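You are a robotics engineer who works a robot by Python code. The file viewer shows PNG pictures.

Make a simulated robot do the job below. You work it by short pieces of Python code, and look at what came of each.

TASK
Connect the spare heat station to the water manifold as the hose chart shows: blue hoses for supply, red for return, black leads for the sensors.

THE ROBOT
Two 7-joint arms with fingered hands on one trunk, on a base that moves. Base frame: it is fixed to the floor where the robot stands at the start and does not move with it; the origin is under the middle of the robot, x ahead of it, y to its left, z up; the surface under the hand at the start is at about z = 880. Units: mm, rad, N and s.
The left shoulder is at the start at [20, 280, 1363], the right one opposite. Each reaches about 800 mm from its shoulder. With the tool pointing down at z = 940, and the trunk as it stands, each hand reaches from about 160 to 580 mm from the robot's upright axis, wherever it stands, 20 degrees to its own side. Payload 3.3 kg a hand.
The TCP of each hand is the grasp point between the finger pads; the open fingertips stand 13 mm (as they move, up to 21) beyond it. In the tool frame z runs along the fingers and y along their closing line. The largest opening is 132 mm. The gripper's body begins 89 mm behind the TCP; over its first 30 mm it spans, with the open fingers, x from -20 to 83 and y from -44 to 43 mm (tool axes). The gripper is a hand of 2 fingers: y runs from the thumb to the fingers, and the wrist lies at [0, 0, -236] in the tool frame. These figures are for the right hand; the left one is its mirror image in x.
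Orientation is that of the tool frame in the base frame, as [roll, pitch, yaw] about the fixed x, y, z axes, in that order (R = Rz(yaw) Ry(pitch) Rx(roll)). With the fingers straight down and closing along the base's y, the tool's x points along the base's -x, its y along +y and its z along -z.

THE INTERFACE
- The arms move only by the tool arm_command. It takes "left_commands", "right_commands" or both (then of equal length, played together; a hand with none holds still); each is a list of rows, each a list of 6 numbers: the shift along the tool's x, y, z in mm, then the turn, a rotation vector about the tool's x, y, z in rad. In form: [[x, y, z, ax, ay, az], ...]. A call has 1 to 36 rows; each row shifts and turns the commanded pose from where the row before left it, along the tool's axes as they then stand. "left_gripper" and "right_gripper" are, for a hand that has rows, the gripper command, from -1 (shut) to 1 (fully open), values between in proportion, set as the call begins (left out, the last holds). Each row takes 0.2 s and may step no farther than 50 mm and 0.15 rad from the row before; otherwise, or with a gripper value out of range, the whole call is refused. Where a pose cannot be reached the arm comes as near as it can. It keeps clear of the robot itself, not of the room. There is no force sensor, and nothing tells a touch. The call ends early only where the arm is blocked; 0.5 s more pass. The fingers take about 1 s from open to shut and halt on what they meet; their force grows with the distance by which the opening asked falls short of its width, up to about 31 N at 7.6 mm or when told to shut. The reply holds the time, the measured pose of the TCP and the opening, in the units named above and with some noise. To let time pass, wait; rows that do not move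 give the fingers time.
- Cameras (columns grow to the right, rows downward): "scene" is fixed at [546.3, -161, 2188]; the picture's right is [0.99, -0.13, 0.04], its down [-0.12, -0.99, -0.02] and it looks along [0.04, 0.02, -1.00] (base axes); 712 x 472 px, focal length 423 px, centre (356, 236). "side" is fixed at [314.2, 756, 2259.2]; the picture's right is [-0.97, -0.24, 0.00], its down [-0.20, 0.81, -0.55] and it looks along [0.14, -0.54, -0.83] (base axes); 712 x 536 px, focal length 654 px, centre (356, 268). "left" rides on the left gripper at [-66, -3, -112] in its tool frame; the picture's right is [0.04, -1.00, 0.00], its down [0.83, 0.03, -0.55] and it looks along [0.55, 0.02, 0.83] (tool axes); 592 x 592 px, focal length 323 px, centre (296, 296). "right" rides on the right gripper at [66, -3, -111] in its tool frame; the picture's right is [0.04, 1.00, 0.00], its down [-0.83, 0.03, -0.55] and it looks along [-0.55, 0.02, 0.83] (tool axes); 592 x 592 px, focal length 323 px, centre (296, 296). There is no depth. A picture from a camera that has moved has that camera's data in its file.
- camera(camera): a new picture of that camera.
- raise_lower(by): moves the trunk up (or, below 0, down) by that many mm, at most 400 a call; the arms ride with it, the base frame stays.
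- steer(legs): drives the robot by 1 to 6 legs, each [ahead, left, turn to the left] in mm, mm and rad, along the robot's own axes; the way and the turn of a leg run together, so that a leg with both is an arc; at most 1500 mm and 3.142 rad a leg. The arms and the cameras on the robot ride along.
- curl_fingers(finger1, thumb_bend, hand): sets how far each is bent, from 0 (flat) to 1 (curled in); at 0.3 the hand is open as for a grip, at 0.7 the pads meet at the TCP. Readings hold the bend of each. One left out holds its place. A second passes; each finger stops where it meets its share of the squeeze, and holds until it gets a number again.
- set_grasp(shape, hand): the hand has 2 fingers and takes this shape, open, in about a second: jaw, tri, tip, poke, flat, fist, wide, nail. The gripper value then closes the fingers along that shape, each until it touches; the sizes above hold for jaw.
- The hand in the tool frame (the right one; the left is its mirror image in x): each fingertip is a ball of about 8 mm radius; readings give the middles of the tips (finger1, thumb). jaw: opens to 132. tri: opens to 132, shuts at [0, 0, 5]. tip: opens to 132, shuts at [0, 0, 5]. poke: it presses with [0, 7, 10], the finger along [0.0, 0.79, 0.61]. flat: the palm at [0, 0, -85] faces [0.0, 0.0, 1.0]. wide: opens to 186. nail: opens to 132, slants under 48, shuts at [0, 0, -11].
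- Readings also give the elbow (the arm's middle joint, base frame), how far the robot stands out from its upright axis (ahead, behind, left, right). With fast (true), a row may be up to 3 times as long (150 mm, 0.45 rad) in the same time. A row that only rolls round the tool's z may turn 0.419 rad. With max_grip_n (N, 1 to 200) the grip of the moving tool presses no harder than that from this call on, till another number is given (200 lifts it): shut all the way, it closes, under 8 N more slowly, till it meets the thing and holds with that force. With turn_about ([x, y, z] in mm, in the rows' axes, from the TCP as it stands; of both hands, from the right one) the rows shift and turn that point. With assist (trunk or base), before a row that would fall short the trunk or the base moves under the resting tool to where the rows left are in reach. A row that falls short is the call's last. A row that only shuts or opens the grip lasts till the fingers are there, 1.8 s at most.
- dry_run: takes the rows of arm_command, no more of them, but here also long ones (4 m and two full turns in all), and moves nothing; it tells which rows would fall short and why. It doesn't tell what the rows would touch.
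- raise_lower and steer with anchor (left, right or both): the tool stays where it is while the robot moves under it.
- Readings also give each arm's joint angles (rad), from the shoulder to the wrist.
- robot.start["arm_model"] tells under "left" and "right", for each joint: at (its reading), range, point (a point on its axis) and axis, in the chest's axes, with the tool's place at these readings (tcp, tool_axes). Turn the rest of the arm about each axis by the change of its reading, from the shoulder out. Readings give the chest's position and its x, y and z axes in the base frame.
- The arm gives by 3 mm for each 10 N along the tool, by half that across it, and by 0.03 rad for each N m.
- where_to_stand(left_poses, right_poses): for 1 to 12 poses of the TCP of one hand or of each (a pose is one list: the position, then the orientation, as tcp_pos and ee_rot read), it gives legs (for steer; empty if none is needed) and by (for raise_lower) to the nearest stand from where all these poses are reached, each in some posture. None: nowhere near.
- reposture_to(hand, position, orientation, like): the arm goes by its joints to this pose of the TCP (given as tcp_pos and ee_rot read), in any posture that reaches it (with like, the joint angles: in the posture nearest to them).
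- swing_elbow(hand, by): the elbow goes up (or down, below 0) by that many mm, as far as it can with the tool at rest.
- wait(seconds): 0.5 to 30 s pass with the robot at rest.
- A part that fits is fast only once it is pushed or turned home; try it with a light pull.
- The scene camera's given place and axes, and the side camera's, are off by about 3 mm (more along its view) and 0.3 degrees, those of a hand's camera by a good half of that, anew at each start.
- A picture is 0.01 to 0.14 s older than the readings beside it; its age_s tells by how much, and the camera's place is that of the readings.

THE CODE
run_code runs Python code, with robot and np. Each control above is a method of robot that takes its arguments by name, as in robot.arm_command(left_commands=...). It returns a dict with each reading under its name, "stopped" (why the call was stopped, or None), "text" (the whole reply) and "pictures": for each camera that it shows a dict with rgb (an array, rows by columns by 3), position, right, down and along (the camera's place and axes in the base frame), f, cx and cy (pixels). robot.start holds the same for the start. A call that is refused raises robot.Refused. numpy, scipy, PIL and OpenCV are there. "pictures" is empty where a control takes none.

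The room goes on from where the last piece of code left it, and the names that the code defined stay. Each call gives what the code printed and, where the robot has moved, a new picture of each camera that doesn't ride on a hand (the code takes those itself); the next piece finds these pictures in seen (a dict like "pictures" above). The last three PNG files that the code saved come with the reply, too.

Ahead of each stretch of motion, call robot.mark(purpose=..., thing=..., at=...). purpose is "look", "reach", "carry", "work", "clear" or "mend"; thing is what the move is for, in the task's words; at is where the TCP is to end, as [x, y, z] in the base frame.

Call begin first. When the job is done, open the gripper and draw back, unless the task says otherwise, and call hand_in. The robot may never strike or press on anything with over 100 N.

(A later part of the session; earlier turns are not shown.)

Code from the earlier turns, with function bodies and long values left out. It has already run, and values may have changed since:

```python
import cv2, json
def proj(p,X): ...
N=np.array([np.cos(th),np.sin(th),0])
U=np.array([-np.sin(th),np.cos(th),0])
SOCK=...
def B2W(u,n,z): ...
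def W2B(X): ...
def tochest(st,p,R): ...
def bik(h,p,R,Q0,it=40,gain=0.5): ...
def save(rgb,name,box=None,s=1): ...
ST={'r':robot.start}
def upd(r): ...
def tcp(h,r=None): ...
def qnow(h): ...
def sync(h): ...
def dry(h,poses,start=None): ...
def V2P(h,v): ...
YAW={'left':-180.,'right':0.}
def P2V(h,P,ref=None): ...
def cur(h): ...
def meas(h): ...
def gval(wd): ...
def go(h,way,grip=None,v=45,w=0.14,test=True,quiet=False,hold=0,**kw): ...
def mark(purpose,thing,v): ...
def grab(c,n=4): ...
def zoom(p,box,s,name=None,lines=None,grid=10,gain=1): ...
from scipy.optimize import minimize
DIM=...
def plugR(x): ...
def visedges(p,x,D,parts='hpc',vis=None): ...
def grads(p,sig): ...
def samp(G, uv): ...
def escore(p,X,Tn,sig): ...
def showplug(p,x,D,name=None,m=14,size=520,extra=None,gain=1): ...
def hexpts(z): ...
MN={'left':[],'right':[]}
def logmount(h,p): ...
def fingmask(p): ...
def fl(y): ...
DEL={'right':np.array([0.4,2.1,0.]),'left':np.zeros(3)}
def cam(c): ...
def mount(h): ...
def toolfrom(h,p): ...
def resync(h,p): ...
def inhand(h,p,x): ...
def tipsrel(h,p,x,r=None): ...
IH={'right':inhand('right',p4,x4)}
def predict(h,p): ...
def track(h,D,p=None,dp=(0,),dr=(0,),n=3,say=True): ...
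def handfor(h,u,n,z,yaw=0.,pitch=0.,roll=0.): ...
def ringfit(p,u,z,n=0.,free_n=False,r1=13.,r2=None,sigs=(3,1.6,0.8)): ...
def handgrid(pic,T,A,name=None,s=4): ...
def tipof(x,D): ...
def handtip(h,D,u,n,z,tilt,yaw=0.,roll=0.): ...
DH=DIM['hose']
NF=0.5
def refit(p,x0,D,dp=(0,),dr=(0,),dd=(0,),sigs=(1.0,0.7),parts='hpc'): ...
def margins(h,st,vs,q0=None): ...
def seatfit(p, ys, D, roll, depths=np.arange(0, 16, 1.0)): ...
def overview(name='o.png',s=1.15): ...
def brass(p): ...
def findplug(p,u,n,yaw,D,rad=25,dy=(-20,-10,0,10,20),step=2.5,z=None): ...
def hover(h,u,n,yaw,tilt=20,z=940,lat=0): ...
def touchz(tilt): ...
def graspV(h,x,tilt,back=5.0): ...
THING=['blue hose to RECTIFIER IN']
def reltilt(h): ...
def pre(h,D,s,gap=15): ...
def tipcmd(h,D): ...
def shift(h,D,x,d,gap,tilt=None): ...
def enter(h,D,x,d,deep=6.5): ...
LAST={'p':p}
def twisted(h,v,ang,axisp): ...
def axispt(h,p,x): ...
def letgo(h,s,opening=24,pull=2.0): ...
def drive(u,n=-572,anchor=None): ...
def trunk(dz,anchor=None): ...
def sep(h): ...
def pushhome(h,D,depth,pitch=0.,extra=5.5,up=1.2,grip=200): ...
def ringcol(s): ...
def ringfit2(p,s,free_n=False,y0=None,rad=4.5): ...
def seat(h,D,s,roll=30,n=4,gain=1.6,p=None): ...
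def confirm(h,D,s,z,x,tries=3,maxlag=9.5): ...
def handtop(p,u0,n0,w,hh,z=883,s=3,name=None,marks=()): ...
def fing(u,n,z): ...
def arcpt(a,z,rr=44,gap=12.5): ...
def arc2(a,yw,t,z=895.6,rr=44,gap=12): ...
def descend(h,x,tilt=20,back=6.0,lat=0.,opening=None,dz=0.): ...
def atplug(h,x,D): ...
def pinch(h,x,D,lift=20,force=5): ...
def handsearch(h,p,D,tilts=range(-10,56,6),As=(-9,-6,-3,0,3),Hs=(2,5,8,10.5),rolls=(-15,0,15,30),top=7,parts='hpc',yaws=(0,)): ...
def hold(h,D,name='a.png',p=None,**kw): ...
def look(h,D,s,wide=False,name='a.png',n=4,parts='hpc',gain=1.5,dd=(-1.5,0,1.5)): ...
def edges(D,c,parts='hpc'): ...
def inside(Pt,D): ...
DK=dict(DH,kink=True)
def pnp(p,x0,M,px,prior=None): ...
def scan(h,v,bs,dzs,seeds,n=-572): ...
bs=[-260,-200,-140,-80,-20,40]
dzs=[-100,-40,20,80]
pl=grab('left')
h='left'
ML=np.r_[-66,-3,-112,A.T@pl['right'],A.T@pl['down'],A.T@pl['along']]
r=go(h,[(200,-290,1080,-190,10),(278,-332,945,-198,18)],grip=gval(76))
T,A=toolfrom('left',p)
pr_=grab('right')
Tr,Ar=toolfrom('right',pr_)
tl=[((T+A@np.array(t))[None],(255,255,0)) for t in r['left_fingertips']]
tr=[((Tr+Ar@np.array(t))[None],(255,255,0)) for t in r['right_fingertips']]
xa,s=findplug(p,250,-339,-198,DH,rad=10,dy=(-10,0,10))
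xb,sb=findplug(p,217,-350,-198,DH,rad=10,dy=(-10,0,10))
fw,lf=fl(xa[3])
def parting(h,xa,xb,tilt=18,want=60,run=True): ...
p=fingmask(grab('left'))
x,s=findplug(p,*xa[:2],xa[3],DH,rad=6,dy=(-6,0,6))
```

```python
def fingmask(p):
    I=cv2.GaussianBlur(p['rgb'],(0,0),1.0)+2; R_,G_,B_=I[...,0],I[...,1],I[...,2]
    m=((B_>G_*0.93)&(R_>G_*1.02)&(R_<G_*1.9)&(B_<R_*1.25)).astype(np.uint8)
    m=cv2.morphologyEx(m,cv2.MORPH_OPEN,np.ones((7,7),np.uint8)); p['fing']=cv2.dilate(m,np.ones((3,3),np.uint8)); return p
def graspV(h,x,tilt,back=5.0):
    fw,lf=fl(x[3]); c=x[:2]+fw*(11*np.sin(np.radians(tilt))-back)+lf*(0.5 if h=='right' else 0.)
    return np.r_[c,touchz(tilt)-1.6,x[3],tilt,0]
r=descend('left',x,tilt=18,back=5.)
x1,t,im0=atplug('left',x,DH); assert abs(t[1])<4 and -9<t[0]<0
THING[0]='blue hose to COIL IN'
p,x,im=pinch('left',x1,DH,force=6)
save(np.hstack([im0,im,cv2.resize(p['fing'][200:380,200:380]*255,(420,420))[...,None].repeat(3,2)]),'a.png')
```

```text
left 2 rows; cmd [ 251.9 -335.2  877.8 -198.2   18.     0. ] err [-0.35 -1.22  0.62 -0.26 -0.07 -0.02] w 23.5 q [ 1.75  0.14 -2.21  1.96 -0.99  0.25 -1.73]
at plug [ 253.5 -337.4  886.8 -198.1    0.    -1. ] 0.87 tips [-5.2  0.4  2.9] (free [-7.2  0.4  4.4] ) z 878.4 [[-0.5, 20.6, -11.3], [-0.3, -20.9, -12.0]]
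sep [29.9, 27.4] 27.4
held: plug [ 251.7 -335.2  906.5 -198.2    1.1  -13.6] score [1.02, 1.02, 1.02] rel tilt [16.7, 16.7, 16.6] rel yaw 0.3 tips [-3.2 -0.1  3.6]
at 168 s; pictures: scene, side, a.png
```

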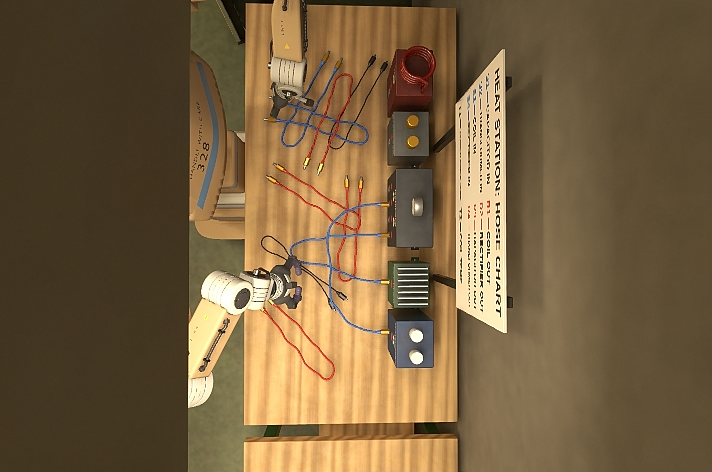

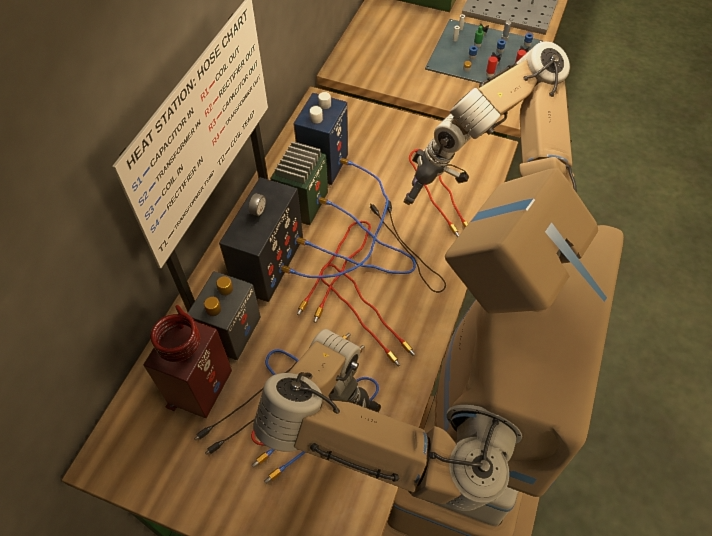

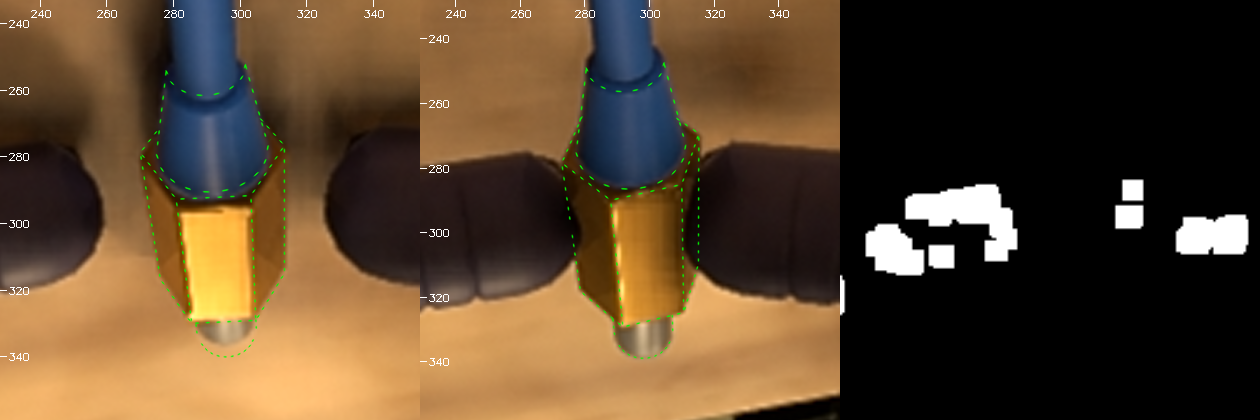

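```python
_cam0=cam
def cam(c):
    p=_cam0(c); p['h']=c; return p
def fingmask(p):
    h=p['h']; T,A=toolfrom(h,p); m=np.zeros(p['rgb'].shape[:2],np.uint8)
    for t in ST['r'][h+'_fingertips']:
        t=np.array(t,float); sg=np.sign(t[1]); k=np.clip((t[2]+11)/16,0,1); sl=np.radians(18+40*k)
        dip=t+22*np.array([0,sg*np.cos(sl),-np.sin(sl)]); pip=dip+np.array([0,sg*26,-26])
        for a,b,r0,r1 in[(t,dip,8.2,9.8),(dip,pip,10,11.5)]:
            for s in np.linspace(0,1,10):
                X=T+A@(a+(b-a)*s); uv=proj(p,X)-.5; cv2.circle(m,(int(uv[0]*8),int(uv[1]*8)),int(8*(r0+(r1-r0)*s)*p['f']/((X-p['position'])@p['along'])),1,-1,8,3)
    p['fing']=m; return p
h='left'; resync(h,p); v=cur(h); g=pre(h,DH,'coilI'); print(g.round(1))
mark('carry','blue hose to COIL IN',g)
r=go(h,[(v[0]+2,v[1]+10,960,-190,17),(262,-270,1040,-120,16),(272,-190,1020,-45,16),(274,-105,950,-4,16),g+[0,-16,4,0,0,0],g],v=32,w=0.135,grip=-1,max_grip_n=18); print(sep(h))
p,x,d,im=look(h,DH,'coilI',wide=True)
save(np.hstack([im,cv2.resize(p['rgb']*(1+0.4*p['fing'][...,None]),(420,420))]),'a.png'); overview();
```

```text
[272.6 -40.1 913.3  -0.3  16.7   0. ]
left 31 rows; cmd [272.6 -40.1 913.3  -0.3  16.7   0. ] err [-1.4   0.71 -1.3   0.   -0.45  0.14] w 7.8 q [ 1.71  0.21 -2.07  1.24 -1.02  0.01  1.06]
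25.799999999999997
score 0.87 tip-hole [  2.  -14.3   3.5] yaw -1.0 pitch 16.1 roll -1 rel 0.2 tips [-1.6  0.5  5.8] ring [269.8 922.8] 0.3 0.71 hand [272.  -39.3 913.6  -0.1  16.3   0.1]
at 175 s; pictures: scene, side, a.png, o.png
```

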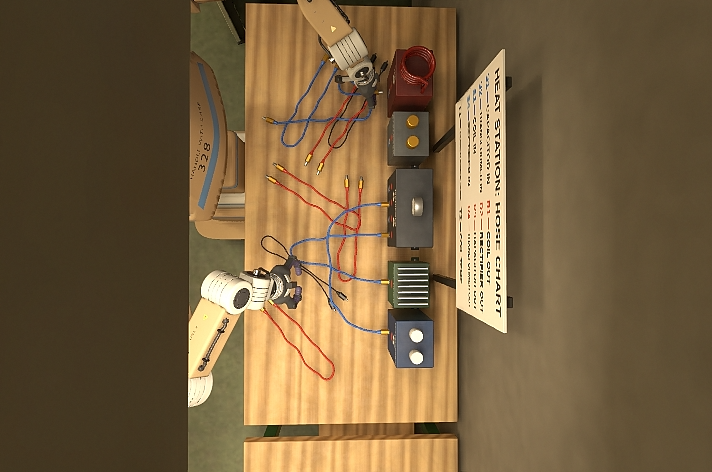

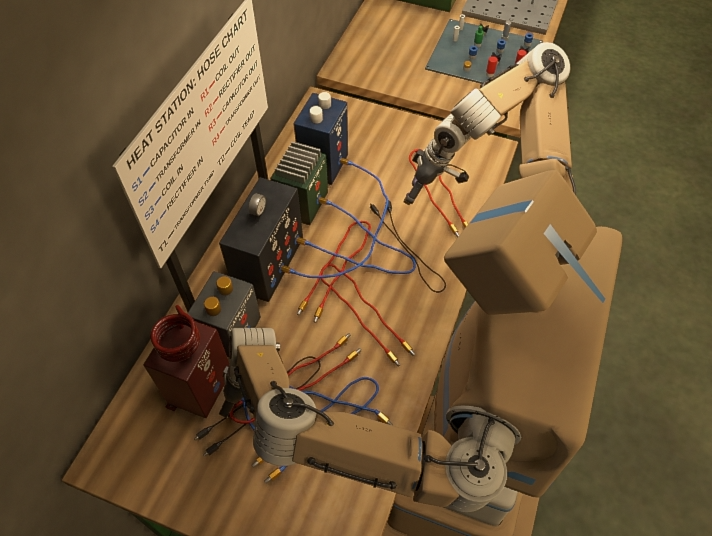

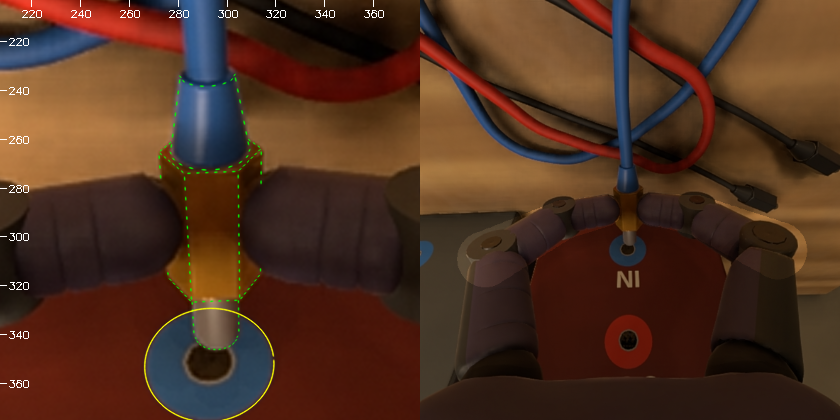

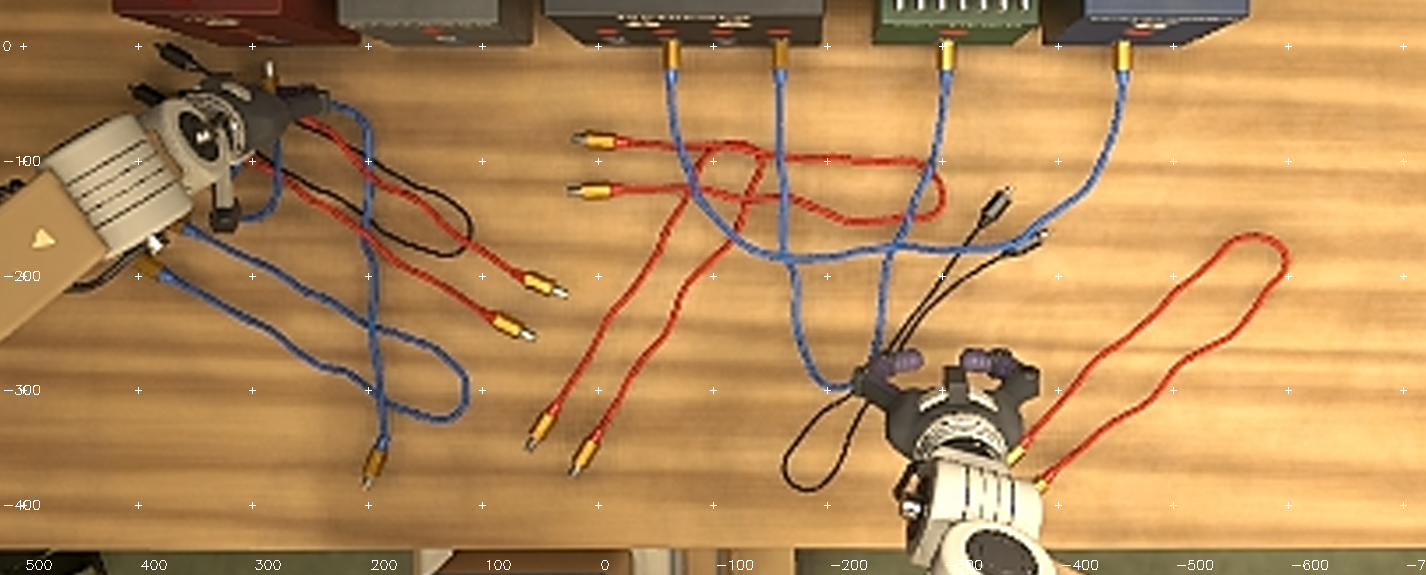

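```python
def tomouth(h,D,s,x,d,gap=2.0,lo=7.5):
    rel=cur(h)[4]-x[4]; tilt=float(np.clip(rel+(3 if rel<12 else 0),lo,43)) if rel<15 else min(rel,43)
    tilt=max(tilt,min(rel+7,13)) if rel<10 else tilt
    g=shift(h,D,x,d,gap,tilt=tilt); mark('work',THING[0],g+[0,gap+D['pl'],0,0,0,0])
    go(h,[g+[0,-5,0,0,0,0],g],v=6,w=0.07,hold=1,grip=-1,max_grip_n=12,quiet=True)
    return look(h,D,s,name=None)
def insert(h,D,s,x,d,thing,lean=16.):
    THING[0]=thing; ims=[]
    try:
        p,x,d,im=tomouth(h,D,s,x,d); ims.append(im)
        assert abs(d[0])<2.0 and abs(d[2])<2.6 and -5.5<d[1]<0.5,'off'
        enter(h,D,x,d,deep=7.0)
        if cur(h)[4]<lean-2: go(h,[cur(h)+[0,0.8,-0.2,0,lean-cur(h)[4],0]],w=0.06,quiet=True)
        p,x,z,im=seat(h,D,s,roll=x[5]); ims.append(im)
        assert z[0]>2.3 and abs(z[2])<6 and abs(z[1])<5,'not entered'
        pushhome(h,D,z[0],z[2],extra=6.0)
        p,x,z,im=seat(h,D,s,roll=x[5]); ims.append(im)
        ok,z,im=confirm(h,D,s,z,x,maxlag=9); ims.append(im); print('HOME' if ok else 'NOT SURE')
        return ok,x,z
    finally:
        if ims: save(np.hstack(ims),'a.png')
SOCK['coilI']=(271.,921.5);SOCK['coilO']=(271.,976.5);SOCK['coilT']=(271.,1031.5);SOCK['capI']=(121.,921.5);SOCK['capO']=(121.,976.5)
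ok,x,z=insert('left',DH,'coilI',x,d,'blue hose into COIL IN')
```

```text
score 0.83 tip-hole [ 1.7 -2.6 -1.4] yaw -0.1 pitch 8.4 roll 1 rel -1.2 tips [-2.2  0.7  7.6] ring [269.8 921.5] 0.9 0.7 hand [271.5 -30.  912.5   0.7   7.2   0.3]
left 6 rows; cmd [268.5 -19.9 919.2   0.8   7.6   0. ] err [-0.73 -1.4  -2.76  0.06 -0.54  0.32] w 8.2 q [ 1.65 -0.07 -2.24  0.62 -1.09  0.49  0.84]
depth 10.3 yaw 0.5 pitch 23.7 roll 3 score 0.66 tips [-2.1  0.5 16. ] ring [269.7 923. ] 0.68 hand [269.5 -19.7 920.    0.9  15.6   0.1]
Traceback (most recent call last):
  File "code90", line 24, in <module>
    ok,x,z=insert('left',DH,'coilI',x,d,'blue hose into COIL IN')
           ~~~~~~^^^^^^^^^^^^^^^^^^^^^^^^^^^^^^^^^^^^^^^^^^^^^^^^
  File "code90", line 16, in insert
    assert z[0]>2.3 and abs(z[2])<6 and abs(z[1])<5,'not entered'
           ^^^^^^^^^^^^^^^^^^^^^^^^^^^^^^^^^^^^^^^^
AssertionError: not entered
at 180 s; pictures: scene, side, a.png
```

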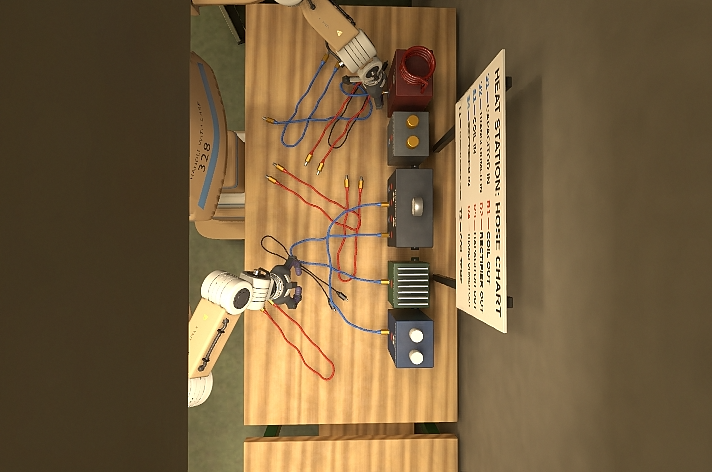

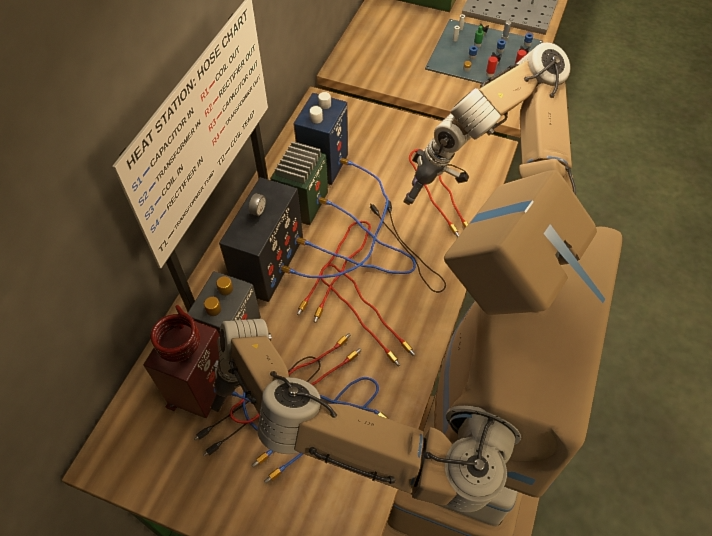

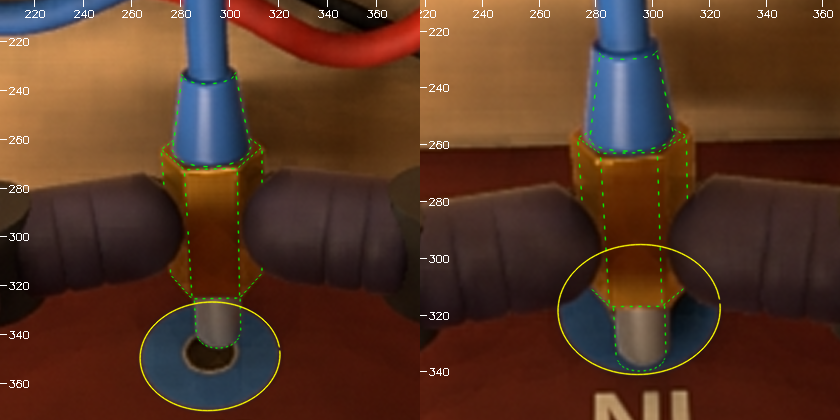

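```python
import inspect
print(DH,DK,DIM)
p=fingmask(grab('left',4)); 
from PIL import Image
Image.fromarray(np.clip(p['rgb'],0,255).astype(np.uint8)).resize((1184,1184),Image.LANCZOS).save('a.png')
```

```text
{'R': 7.8, 'L': 24.0, 'pr': 4.0, 'pl': 14.0, 'c0': 6.0, 'c1': 3.9, 'cl': 12.2} {'R': 7.8, 'L': 24.0, 'pr': 4.0, 'pl': 14.0, 'c0': 6.0, 'c1': 3.9, 'cl': 12.2, 'kink': True} {'hose': {'R': 7.8, 'L': 24.0, 'pr': 4.0, 'pl': 14.0, 'c0': 6.0, 'c1': 3.9, 'cl': 12.2}, 'lead': {'R': 7.5, 'L': 22.0, 'pr': 3.0, 'pl': 6.0, 'c0': 5.0, 'c1': 2.5, 'cl': 12.0}}
at 180 s; pictures: a.png
```

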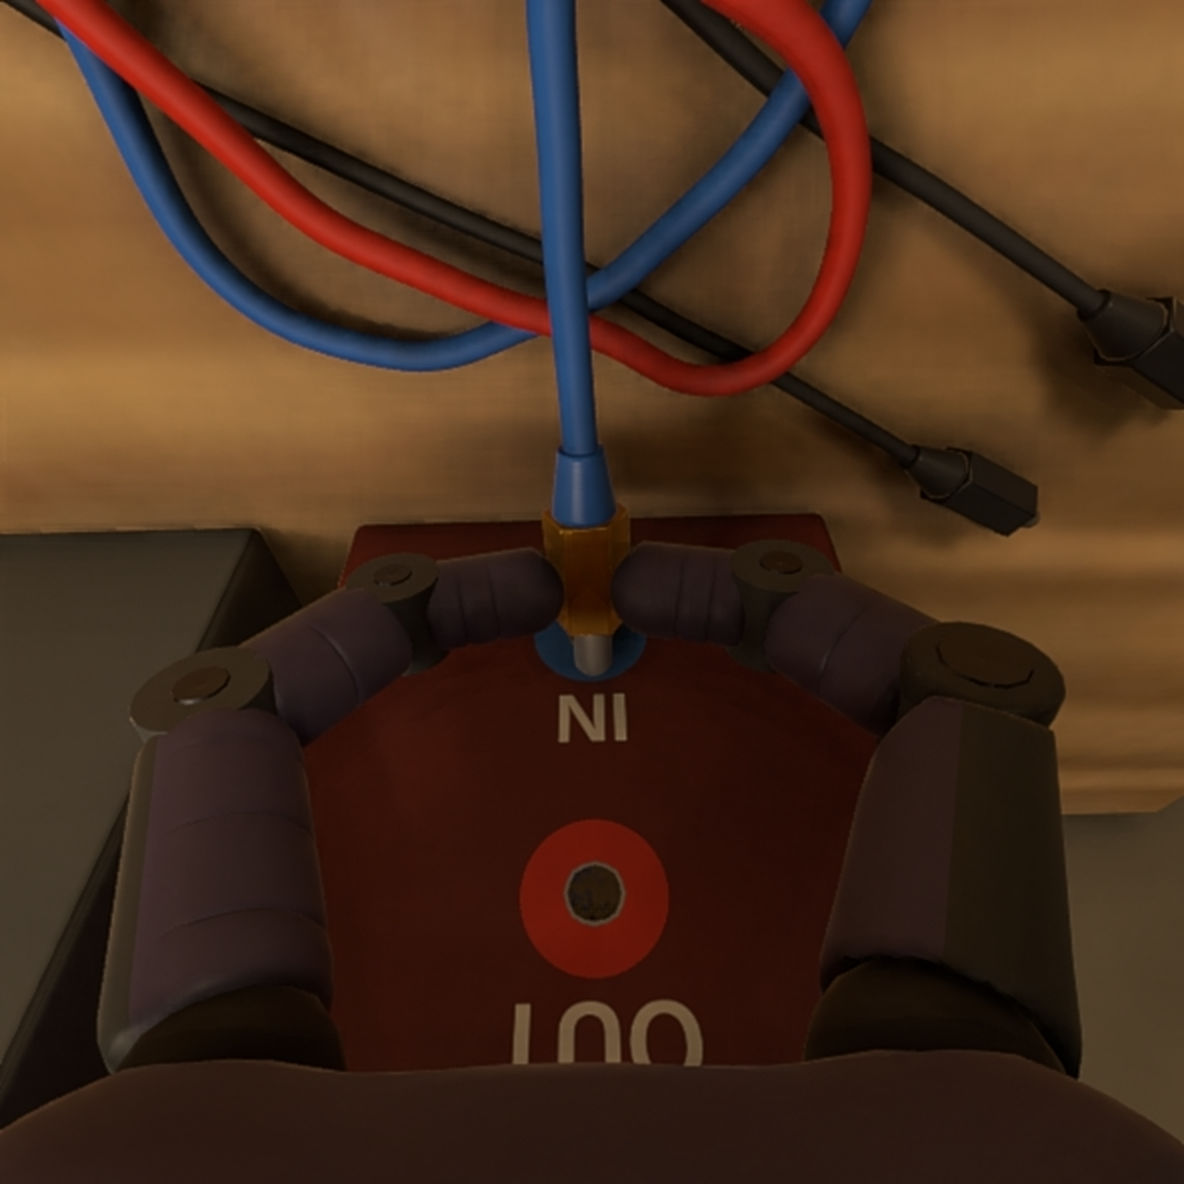

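```python
h='left'; D=DH
p,x,d,im0=look(h,D,'coilI',wide=True,name=None)
print(cur(h).round(1),meas(h).round(1),sep(h))
THING[0]='blue hose plug for COIL IN'
g=cur(h)+[0,-8,0,0,0,0]
mark('mend',THING[0],g)
go(h,[g],v=6,hold=1)
p,x,d,im=look(h,D,'coilI',wide=True,name=None)
save(np.hstack([im0,im]),'a.png')
```

```text
score 0.78 tip-hole [0.5 3.1 6.7] yaw 1.3 pitch 14.4 roll -0 rel 1.2 tips [1.3 0.3 7.2] ring [269.7 923. ] 0.4 0.68 hand [269.5 -19.7 920.    0.9  15.6   0.1]
[268.5 -19.1 919.    0.8  16.    0. ] [270.7 -20.7 919.1   0.8  15.6   0.1] 25.2
left 3 rows; cmd [268.5 -27.1 919.    0.8  16.    0. ] err [-0.6  -0.37 -1.16  0.15 -0.47  0.03] w 8.1 q [ 1.69  0.16 -2.04  1.11 -1.05  0.06  1.01]
score 0.78 tip-hole [ 0.2 -4.6  5.5] yaw 1.9 pitch 14.5 roll 3 rel 0.9 tips [1.6 0.5 7.4] ring [270.2 921.8] 1.2 0.7 hand [269.6 -26.8 917.6   0.9  15.5   0. ]
at 181 s; pictures: scene, side, a.png
```

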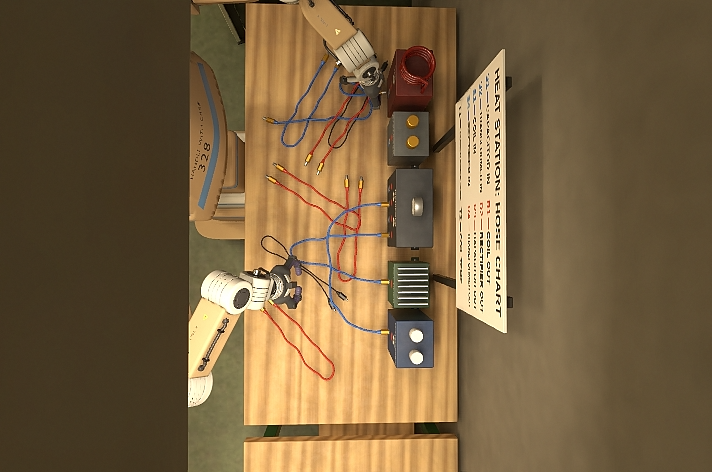

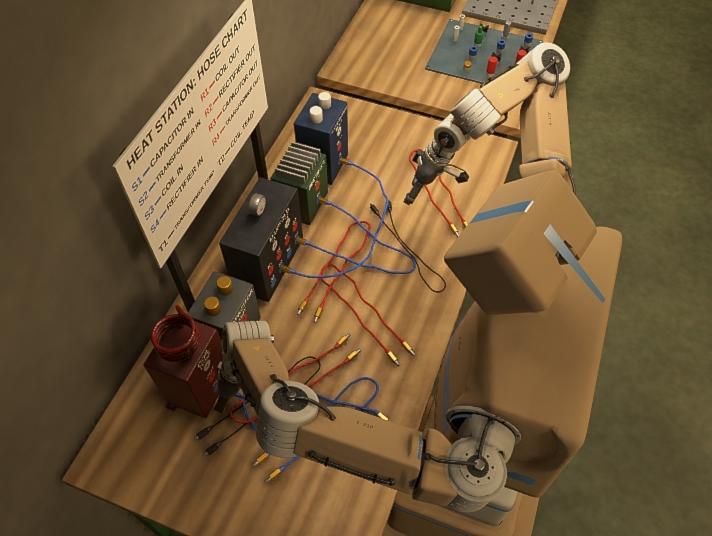

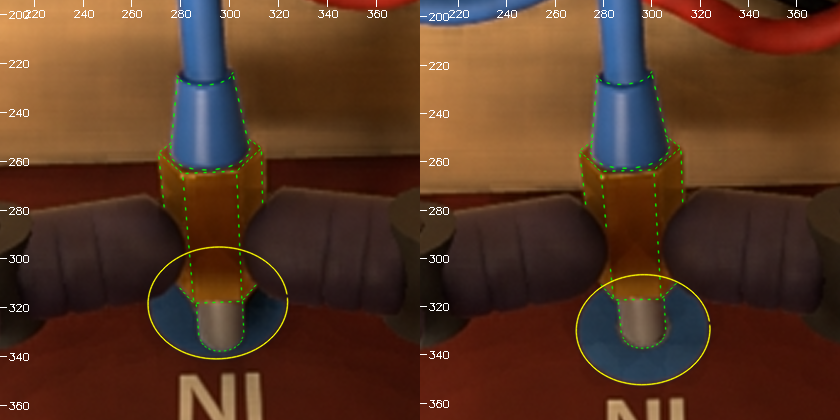

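```python
p=fingmask(grab('left',8))
ims=[]
for k in (2,0,-2,-4,-6):
    C=B2W(*x[:3]); ray=C-p['position']; ray/=np.linalg.norm(ray)
    x0=x.copy(); x0[:3]=W2B(C+k*ray)
    e1=np.cross(ray,U); e1/=np.linalg.norm(e1); e2=np.cross(e1,ray)
    def mk(d): 
        y=x0.copy(); y[:3]=W2B(C+k*ray+d[0]*e1+d[1]*e2); y[3:6]+=d[2:5]*2; return y
    def f(d):
        X,Tn,v=visedges(p,mk(d),D); return -escore(p,X,Tn,0.7)
    o=minimize(f,np.zeros(5),method='Nelder-Mead',options=dict(initial_simplex=np.vstack([np.zeros(5),np.eye(5)*.4]),xatol=.02,fatol=1e-4))
    y=mk(o.x); print(k,round(-o.fun,3),y.round(1),tipof(y,D).round(1),np.mean(tipsrel(h,p,y),0).round(1))
    if k in(0,-4): ims.append(showplug(p,y,D,size=700,m=8,gain=1.6))
save(np.hstack(ims),'a.png')
```

```text
2 0.776 [269.5 -27.4 919.4   1.8  14.5   3. ] [270.3  -2.2 926. ] [0.3 0.6 9. ]
0 0.779 [269.5 -29.  920.7   1.9  14.5   2.5] [270.3  -3.8 927.2] [1.6 0.5 7.4]
-2 0.773 [269.6 -30.4 922.    1.8  13.1   2.8] [270.4  -5.1 927.9] [2.5 0.4 5.8]
-4 0.753 [269.7 -31.9 923.4   1.7  11.8   2.5] [270.4  -6.5 928.7] [3.6 0.3 4.2]
-6 0.715 [269.7 -33.4 924.7   1.6  10.4   2.4] [270.4  -7.9 929.4] [4.6 0.2 2.7]
at 181 s; pictures: a.png
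```

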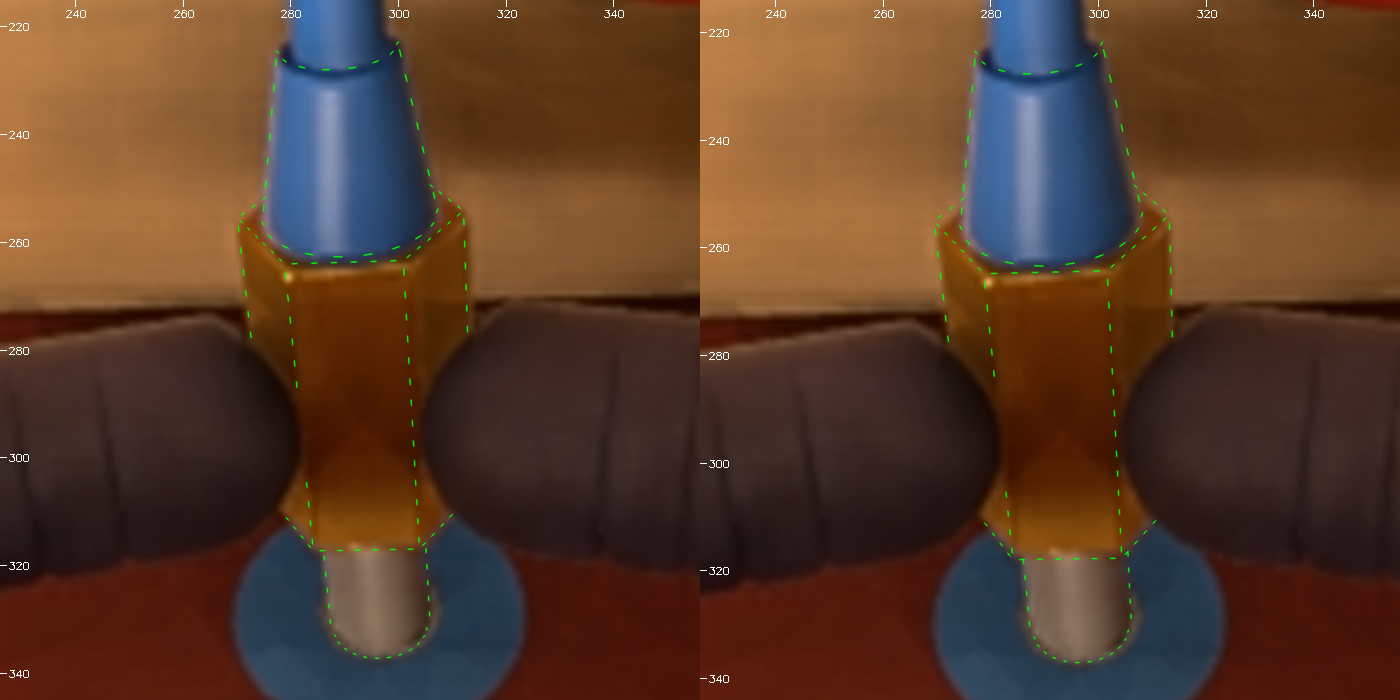

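```python
KB={'left':-3.5,'right':0.}
def fixray(p,x,D,k,parts='hpc'):
    if not k: return x
    C=B2W(*x[:3]); ray=C-p['position']; ray/=np.linalg.norm(ray)
    e1=np.cross(ray,U); e1/=np.linalg.norm(e1); e2=np.cross(e1,ray)
    def mk(d):
        y=x.copy(); y[:3]=W2B(C+k*ray+d[0]*e1+d[1]*e2); y[3:6]+=d[2:5]*2; return y
    v=visedges(p,mk(np.zeros(5)),D,parts)[2]
    o=minimize(lambda d:-escore(p,*visedges(p,mk(d),D,parts,v)[:2],0.7),np.zeros(5),method='Nelder-Mead',options=dict(initial_simplex=np.vstack([np.zeros(5),np.eye(5)*.4]),xatol=.02,fatol=1e-4))
    return mk(o.x)
def look(h,D,s,wide=False,name='a.png',n=4,parts='hpc',gain=1.5,dd=(0,1.5,3)):
    cam(h); p=fingmask(grab(h,n)); x0=predict(h,p); tv=P2V(h,toolfrom(h,p))
    res=refit(p,x0,D,(0,),(0,),dd if h=='left' else (-1.5,0,1.5),parts=parts)
    if wide: rt=tv[4]-x0[4]; res+=handsearch(h,p,D,tilts=np.arange(max(-12,rt-24),rt+13,6),parts=parts,top=5); res.sort(key=lambda a:-a[0])
    s_,x=res[0]; h0=np.mean(tipsrel(h,p,x),0)[2]
    if h=='left': x=fixray(p,x,D,float(np.clip((4.7-h0)/0.8,KB[h]-0.5,0)),parts)
    x[5]=(x[5]+30)%60-30; IH[h]=inhand(h,p,x)
    ys,sc,X=ringfit2(p,s,rad=6); y2,sc2,_=ringfit2(p,s,free_n=True,y0=ys,rad=0.1)
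    hole=np.array([ys[0],ys[2],ys[1]])
    if abs(y2[2]-NF)<3: hole=(hole+np.array([y2[0],y2[2],y2[1]]))/2
    d=tipof(x,D)-hole; LAST['p']=p; r_=B2W(*hole)-p['position']; LAST['ray']=np.array([r_@U,r_@N,r_[2]])/(r_@N)
    print('score %.2f tip-hole'%s_,d.round(1),'off ray',(d-LAST['ray']*d[1])[[0,2]].round(1),'yaw %.1f pitch %.1f roll %.0f rel %.1f'%(x[3],x[4],x[5],tv[4]-x[4]),'tips',np.mean(tipsrel(h,p,x),0).round(1),'raw h %.1f'%h0,'ring',ys[:2].round(1),round(y2[2],1),round(sc,2),'hand',tv.round(1))
    im=showplug(p,x,D,size=420,m=30,extra=[(X,(255,255,0))],gain=gain)
    if name: save(im,name)
    return p,x,d,im
p,x,d,im0=look(h,D,'coilI',name=None)
g=shift(h,D,x,d,3.0,tilt=9.5)+[0,0,1.9,0,0,0]; print(g.round(1))
mark('mend',THING[0],g)
go(h,[g],v=5,w=0.05,hold=1)
p,x,d,im=look(h,D,'coilI',name=None)
save(np.hstack([im0,im]),'a.png')
```

```text
score 0.77 tip-hole [ 0.3 -6.8  6.8] off ray [0.2 2. ] yaw 1.8 pitch 12.3 roll 3 rel 3.2 tips [3.1 0.4 4.8] raw h 7.9 ring [270.2 921.8] 1.2 0.7 hand [269.6 -26.8 917.6   0.9  15.5   0. ]
[268.9 -24.4 916.5  -1.    9.5   0. ]
left 5 rows; cmd [268.9 -24.4 916.5  -1.    9.5   0. ] err [ 0.24 -1.19 -1.82  0.11 -0.1   0.26] w 8.0 q [ 1.67  0.04 -2.12  0.82 -1.1   0.3   0.86]
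score 0.89 tip-hole [-0.4 -2.9  1. ] off ray [-0.5 -1.5] yaw -0.3 pitch 5.4 roll 0 rel 3.9 tips [3.3 0.5 4.8] raw h 8.0 ring [270.7 923.2] 2.1 0.67 hand [270.3 -23.4 915.5  -0.9   9.3   0.1]
at 182 s; pictures: scene, side, a.png
```

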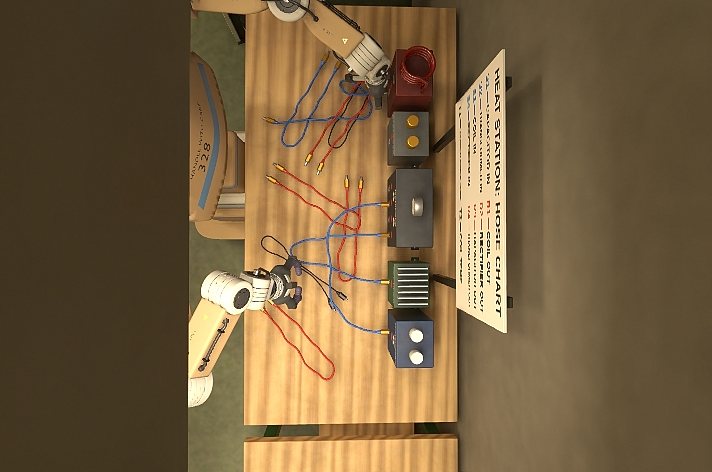

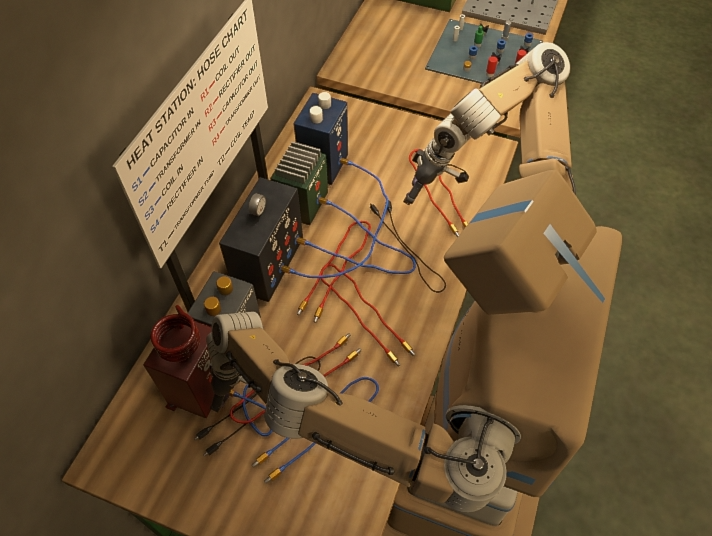

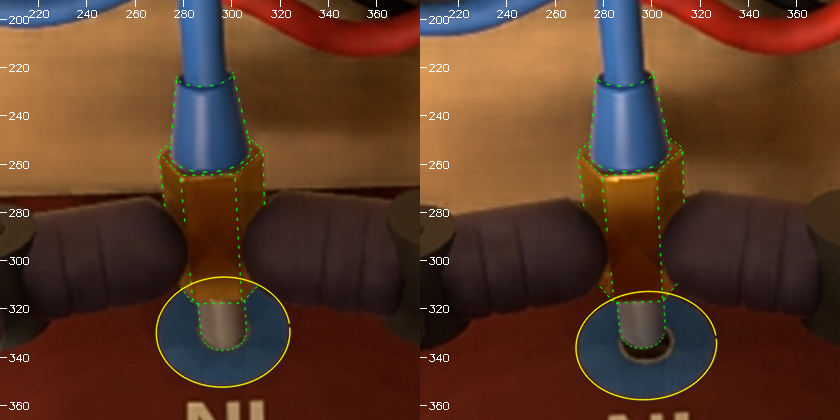

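```python
def enter2(h,D,x,d,deep=4.5,span=1.1):
    c=cur(h); s=-LAST['ray'][2]; su=LAST['ray'][0]; base=c-np.r_[d,0,0,0]
    tips=np.mean(tipsrel(h,LAST['p'],x),0); arm=D['L']/2+D['pl']-tips[0]-2; rise=arm*np.sin(np.radians(x[4]))
    way=[]
    if d[1]<-span-0.3: way.append(base+[0,-span,span*s,0,0,0])
    way+=[base+[0,span,-span*s,0,0,0],base+[0,deep,0.25*rise,0,0,0]]
    LAST['rise']=0.75*rise
    return go(h,way,v=2.5,hold=1)
mark('work',THING[0],cur(h)+[0,16,0,0,0,0])
enter2(h,D,x,d)
p,x,z,im=seat(h,D,'coilI',roll=x[5]); save(cv2.resize(im,(700,700)),'a.png')
```

```text
left 6 rows; cmd [269.3 -17.  916.   -1.    9.5   0. ] err [-0.2  -1.58 -1.68  0.13 -0.1   0.37] w 7.7 q [ 1.66  0.   -2.15  0.74 -1.09  0.35  0.83]
depth 3.6 yaw -0.8 pitch 4.0 roll 0 score 0.80 tips [3.8 0.6 3.7] ring [270.2 922.2] 0.66 hand [270.6 -16.9 913.9  -0.7   9.3   0.3]
at 183 s; pictures: scene, side, a.png
```

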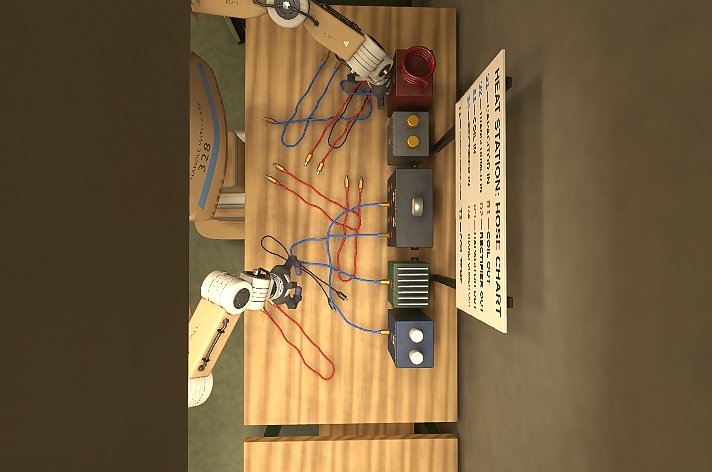

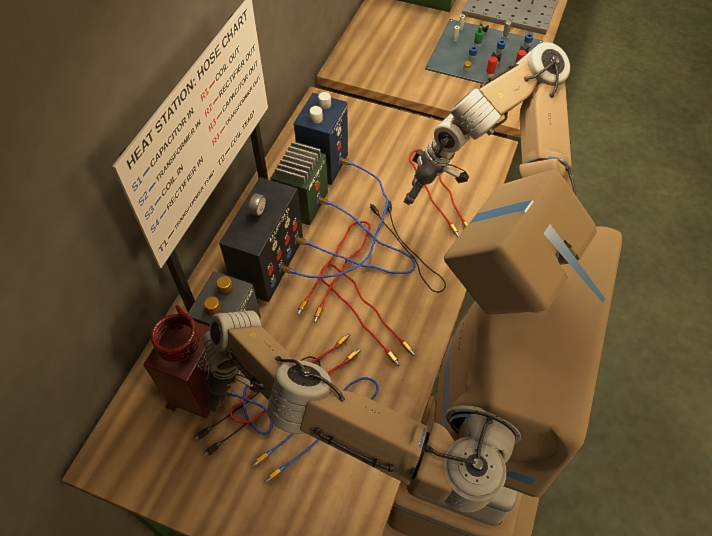

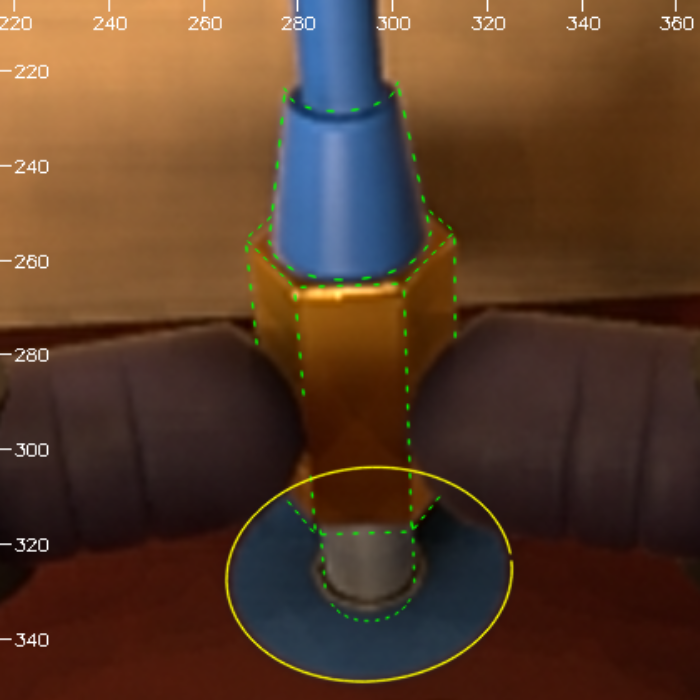

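```python
c=cur(h)
go(h,[c+[0,1.5,1.4,0.6,3,0],c+[0,3,1.5,0.8,7.5,0]],v=3,w=0.05,quiet=True)
c=cur(h); go(h,[c+[0,7,1.0,0,0,0]],v=3.2,hold=1,grip=-1,max_grip_n=200)
p,x,z,im=seat(h,D,'coilI',roll=x[5]); save(cv2.resize(im,(700,700)),'a.png')
print(sep(h))
```

```text
left 5 rows; cmd [269.3  -7.  918.5  -0.2  17.    0. ] err [ 1.17 -3.08 -4.38 -0.17 -0.44 -0.03] w 4.9 q [ 1.67  0.13 -2.05  1.   -1.02  0.09  0.93]
depth 9.1 yaw -1.6 pitch -0.8 roll -2 score 0.88 tips [ 4.  -0.3  2.8] ring [271.  921.2] 0.67 hand [271.2  -9.4 914.2  -0.3  16.4  -0.2]
23.799999999999997
at 185 s; pictures: scene, side, a.png
```

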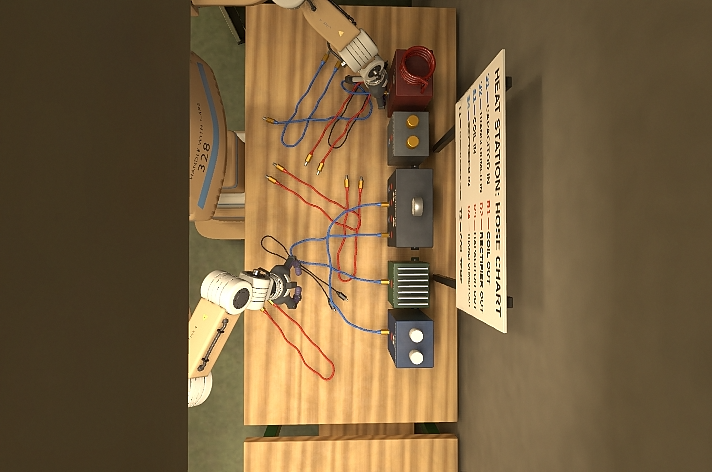

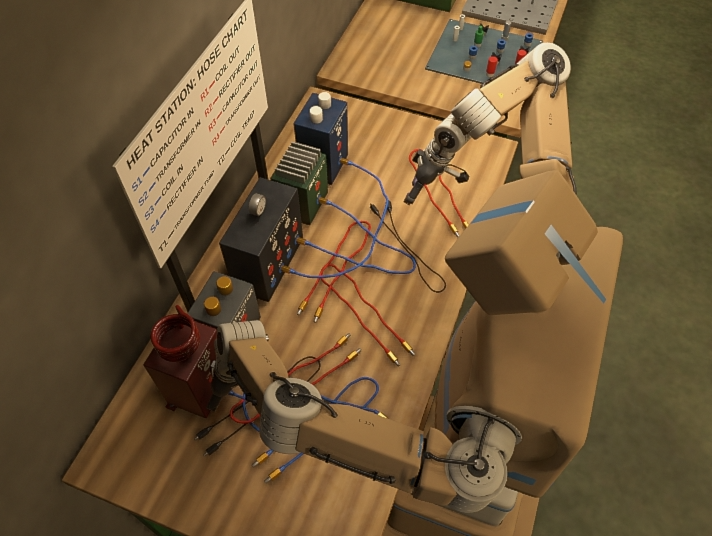

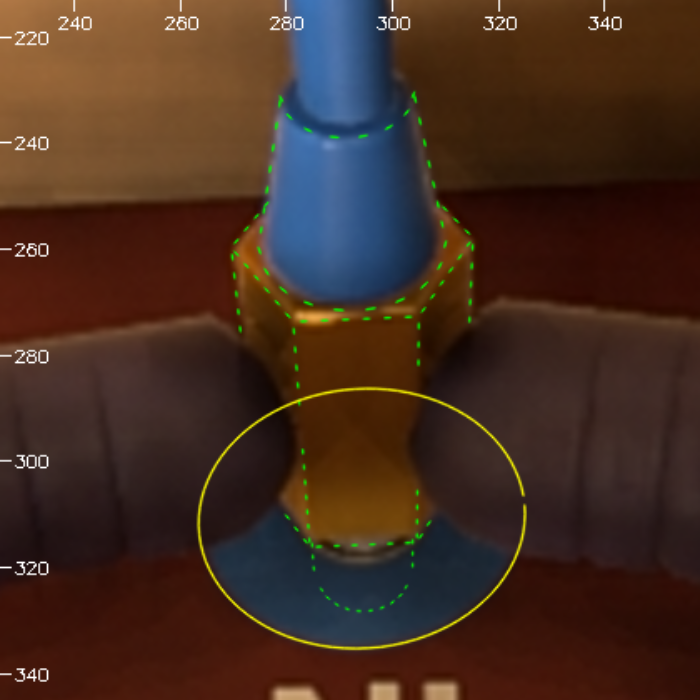

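```python
m=meas(h); c=cur(h)
g0=np.r_[270.3,-9.5,916.0,c[3:]]
go(h,[g0],v=8,quiet=True)
go(h,[g0],grip=gval(21),quiet=True)
g1=np.r_[270.3,-16.8,915.2,c[3:]]
go(h,[g1],v=8,quiet=True)
p,x,z,im0=seat(h,D,'coilI',roll=x[5]); save(cv2.resize(im0,(700,700)),'a.png'); print(meas(h).round(1),ST['r']['left_fingertips'])
```

```text
depth 8.6 yaw -1.3 pitch 1.1 roll -1 score 0.86 tips [-3.   1.4  3.3] ring [269.8 921.4] 0.7 hand [271.8 -16.8 913.4  -0.2  16.8  -0.3]
[273.  -16.9 914.   -0.3  16.9  -0.1] [[0.1, 18.9, -10.6], [0.4, -18.5, -12.1]]
at 188 s; pictures: scene, side, a.png
```

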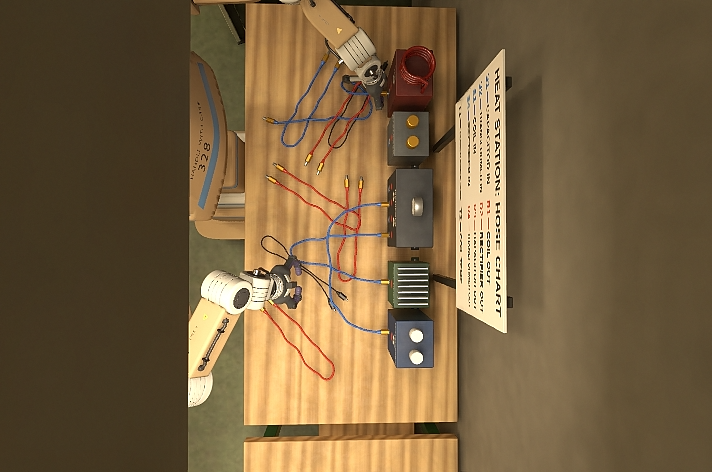

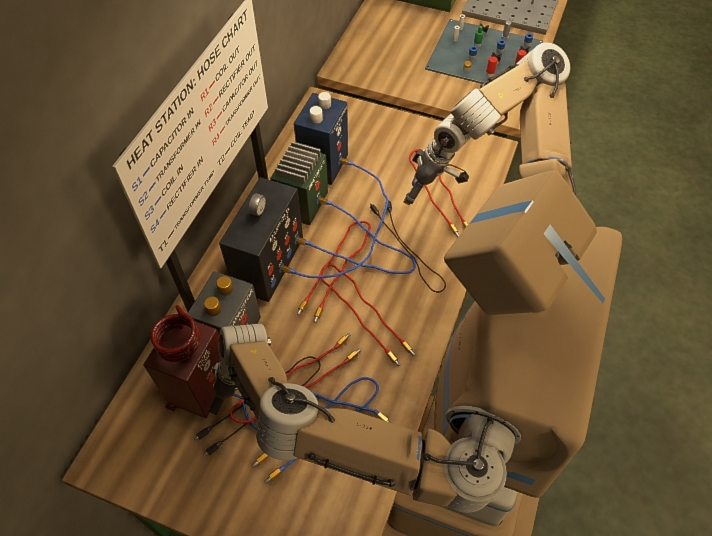

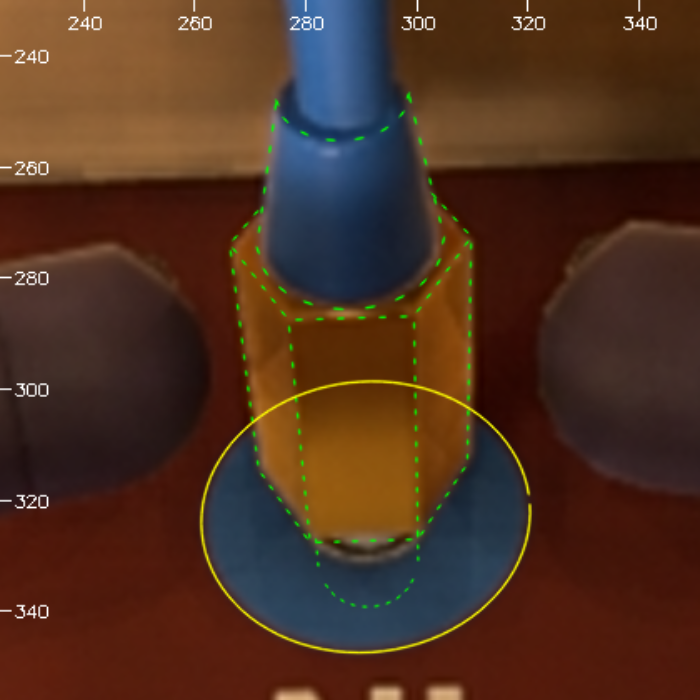

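```python
g=cur(h)+[-1.3,-0.8,-0.5,0,0,0]
go(h,[g],v=8,grip=-1,max_grip_n=200,hold=2,quiet=True); print(sep(h))
c=cur(h)
go(h,[c+[0,3,0.5,0,0,0],c+[0,10.5,2.8,0,0,0]],v=3.2,hold=1)
p,x,z,im0=seat(h,D,'coilI',roll=x[5])
ok,z,im=confirm(h,D,'coilI',z,x,maxlag=9); print(ok)
save(np.hstack([im0,im]),'a.png')
```

```text
26.9
left 6 rows; cmd [269.   -7.1 917.5  -0.2  17.    0. ] err [ 0.26 -3.61 -4.8  -0.24 -0.56 -0.09] w 8.0 q [ 1.66  0.13 -2.05  0.99 -1.03  0.09  0.92]
depth 9.5 yaw -1.8 pitch -0.7 roll -2 score 0.84 tips [2.6 0.8 2. ] ring [270.1 922.8] 0.68 hand [269.8 -10.  914.4  -0.4  16.3  -0.3]
left 3 rows; cmd [268.3  -4.1 917.2  -0.2  17.    0. ] err [ 2.11 -6.35 -3.91 -0.15 -0.73  0.03] w 7.4 q [ 1.66  0.12 -2.05  0.96 -1.03  0.1   0.92]
depth 9.9 yaw -0.8 pitch 0.6 roll -1 score 0.84 tips [3.  0.6 1.8] ring [270.8 921.5] 0.68 hand [270.2  -9.2 912.5  -0.3  16.2  -0.1]
left 2 rows; cmd [268.   -1.5 917.4  -0.2  17.    0. ] err [ 1.38 -5.85 -5.03 -0.18 -0.61 -0.09] w 7.3 q [ 1.65  0.1  -2.06  0.94 -1.02  0.12  0.9 ]
depth 12.0 yaw -0.2 pitch -0.1 roll -1 score 0.87 tips [4.2 0.8 1.1] ring [270.2 920.9] 0.68 hand [269.2  -6.3 911.7  -0.3  16.3  -0.2]
left 3 rows; cmd [267.9   1.5 917.4  -0.2  17.    0. ] err [ 1.36 -8.03 -3.49 -0.15 -0.79  0.03] w 7.2 q [ 1.65  0.09 -2.06  0.91 -1.03  0.13  0.89]
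depth 13.7 yaw -0.2 pitch -0.5 roll -1 score 0.90 tips [4.2 0.8 1. ] ring [270.  921.1] 0.67 hand [269.   -4.6 911.9  -0.3  16.   -0.1]
False
at 193 s; pictures: scene, side, a.png
```

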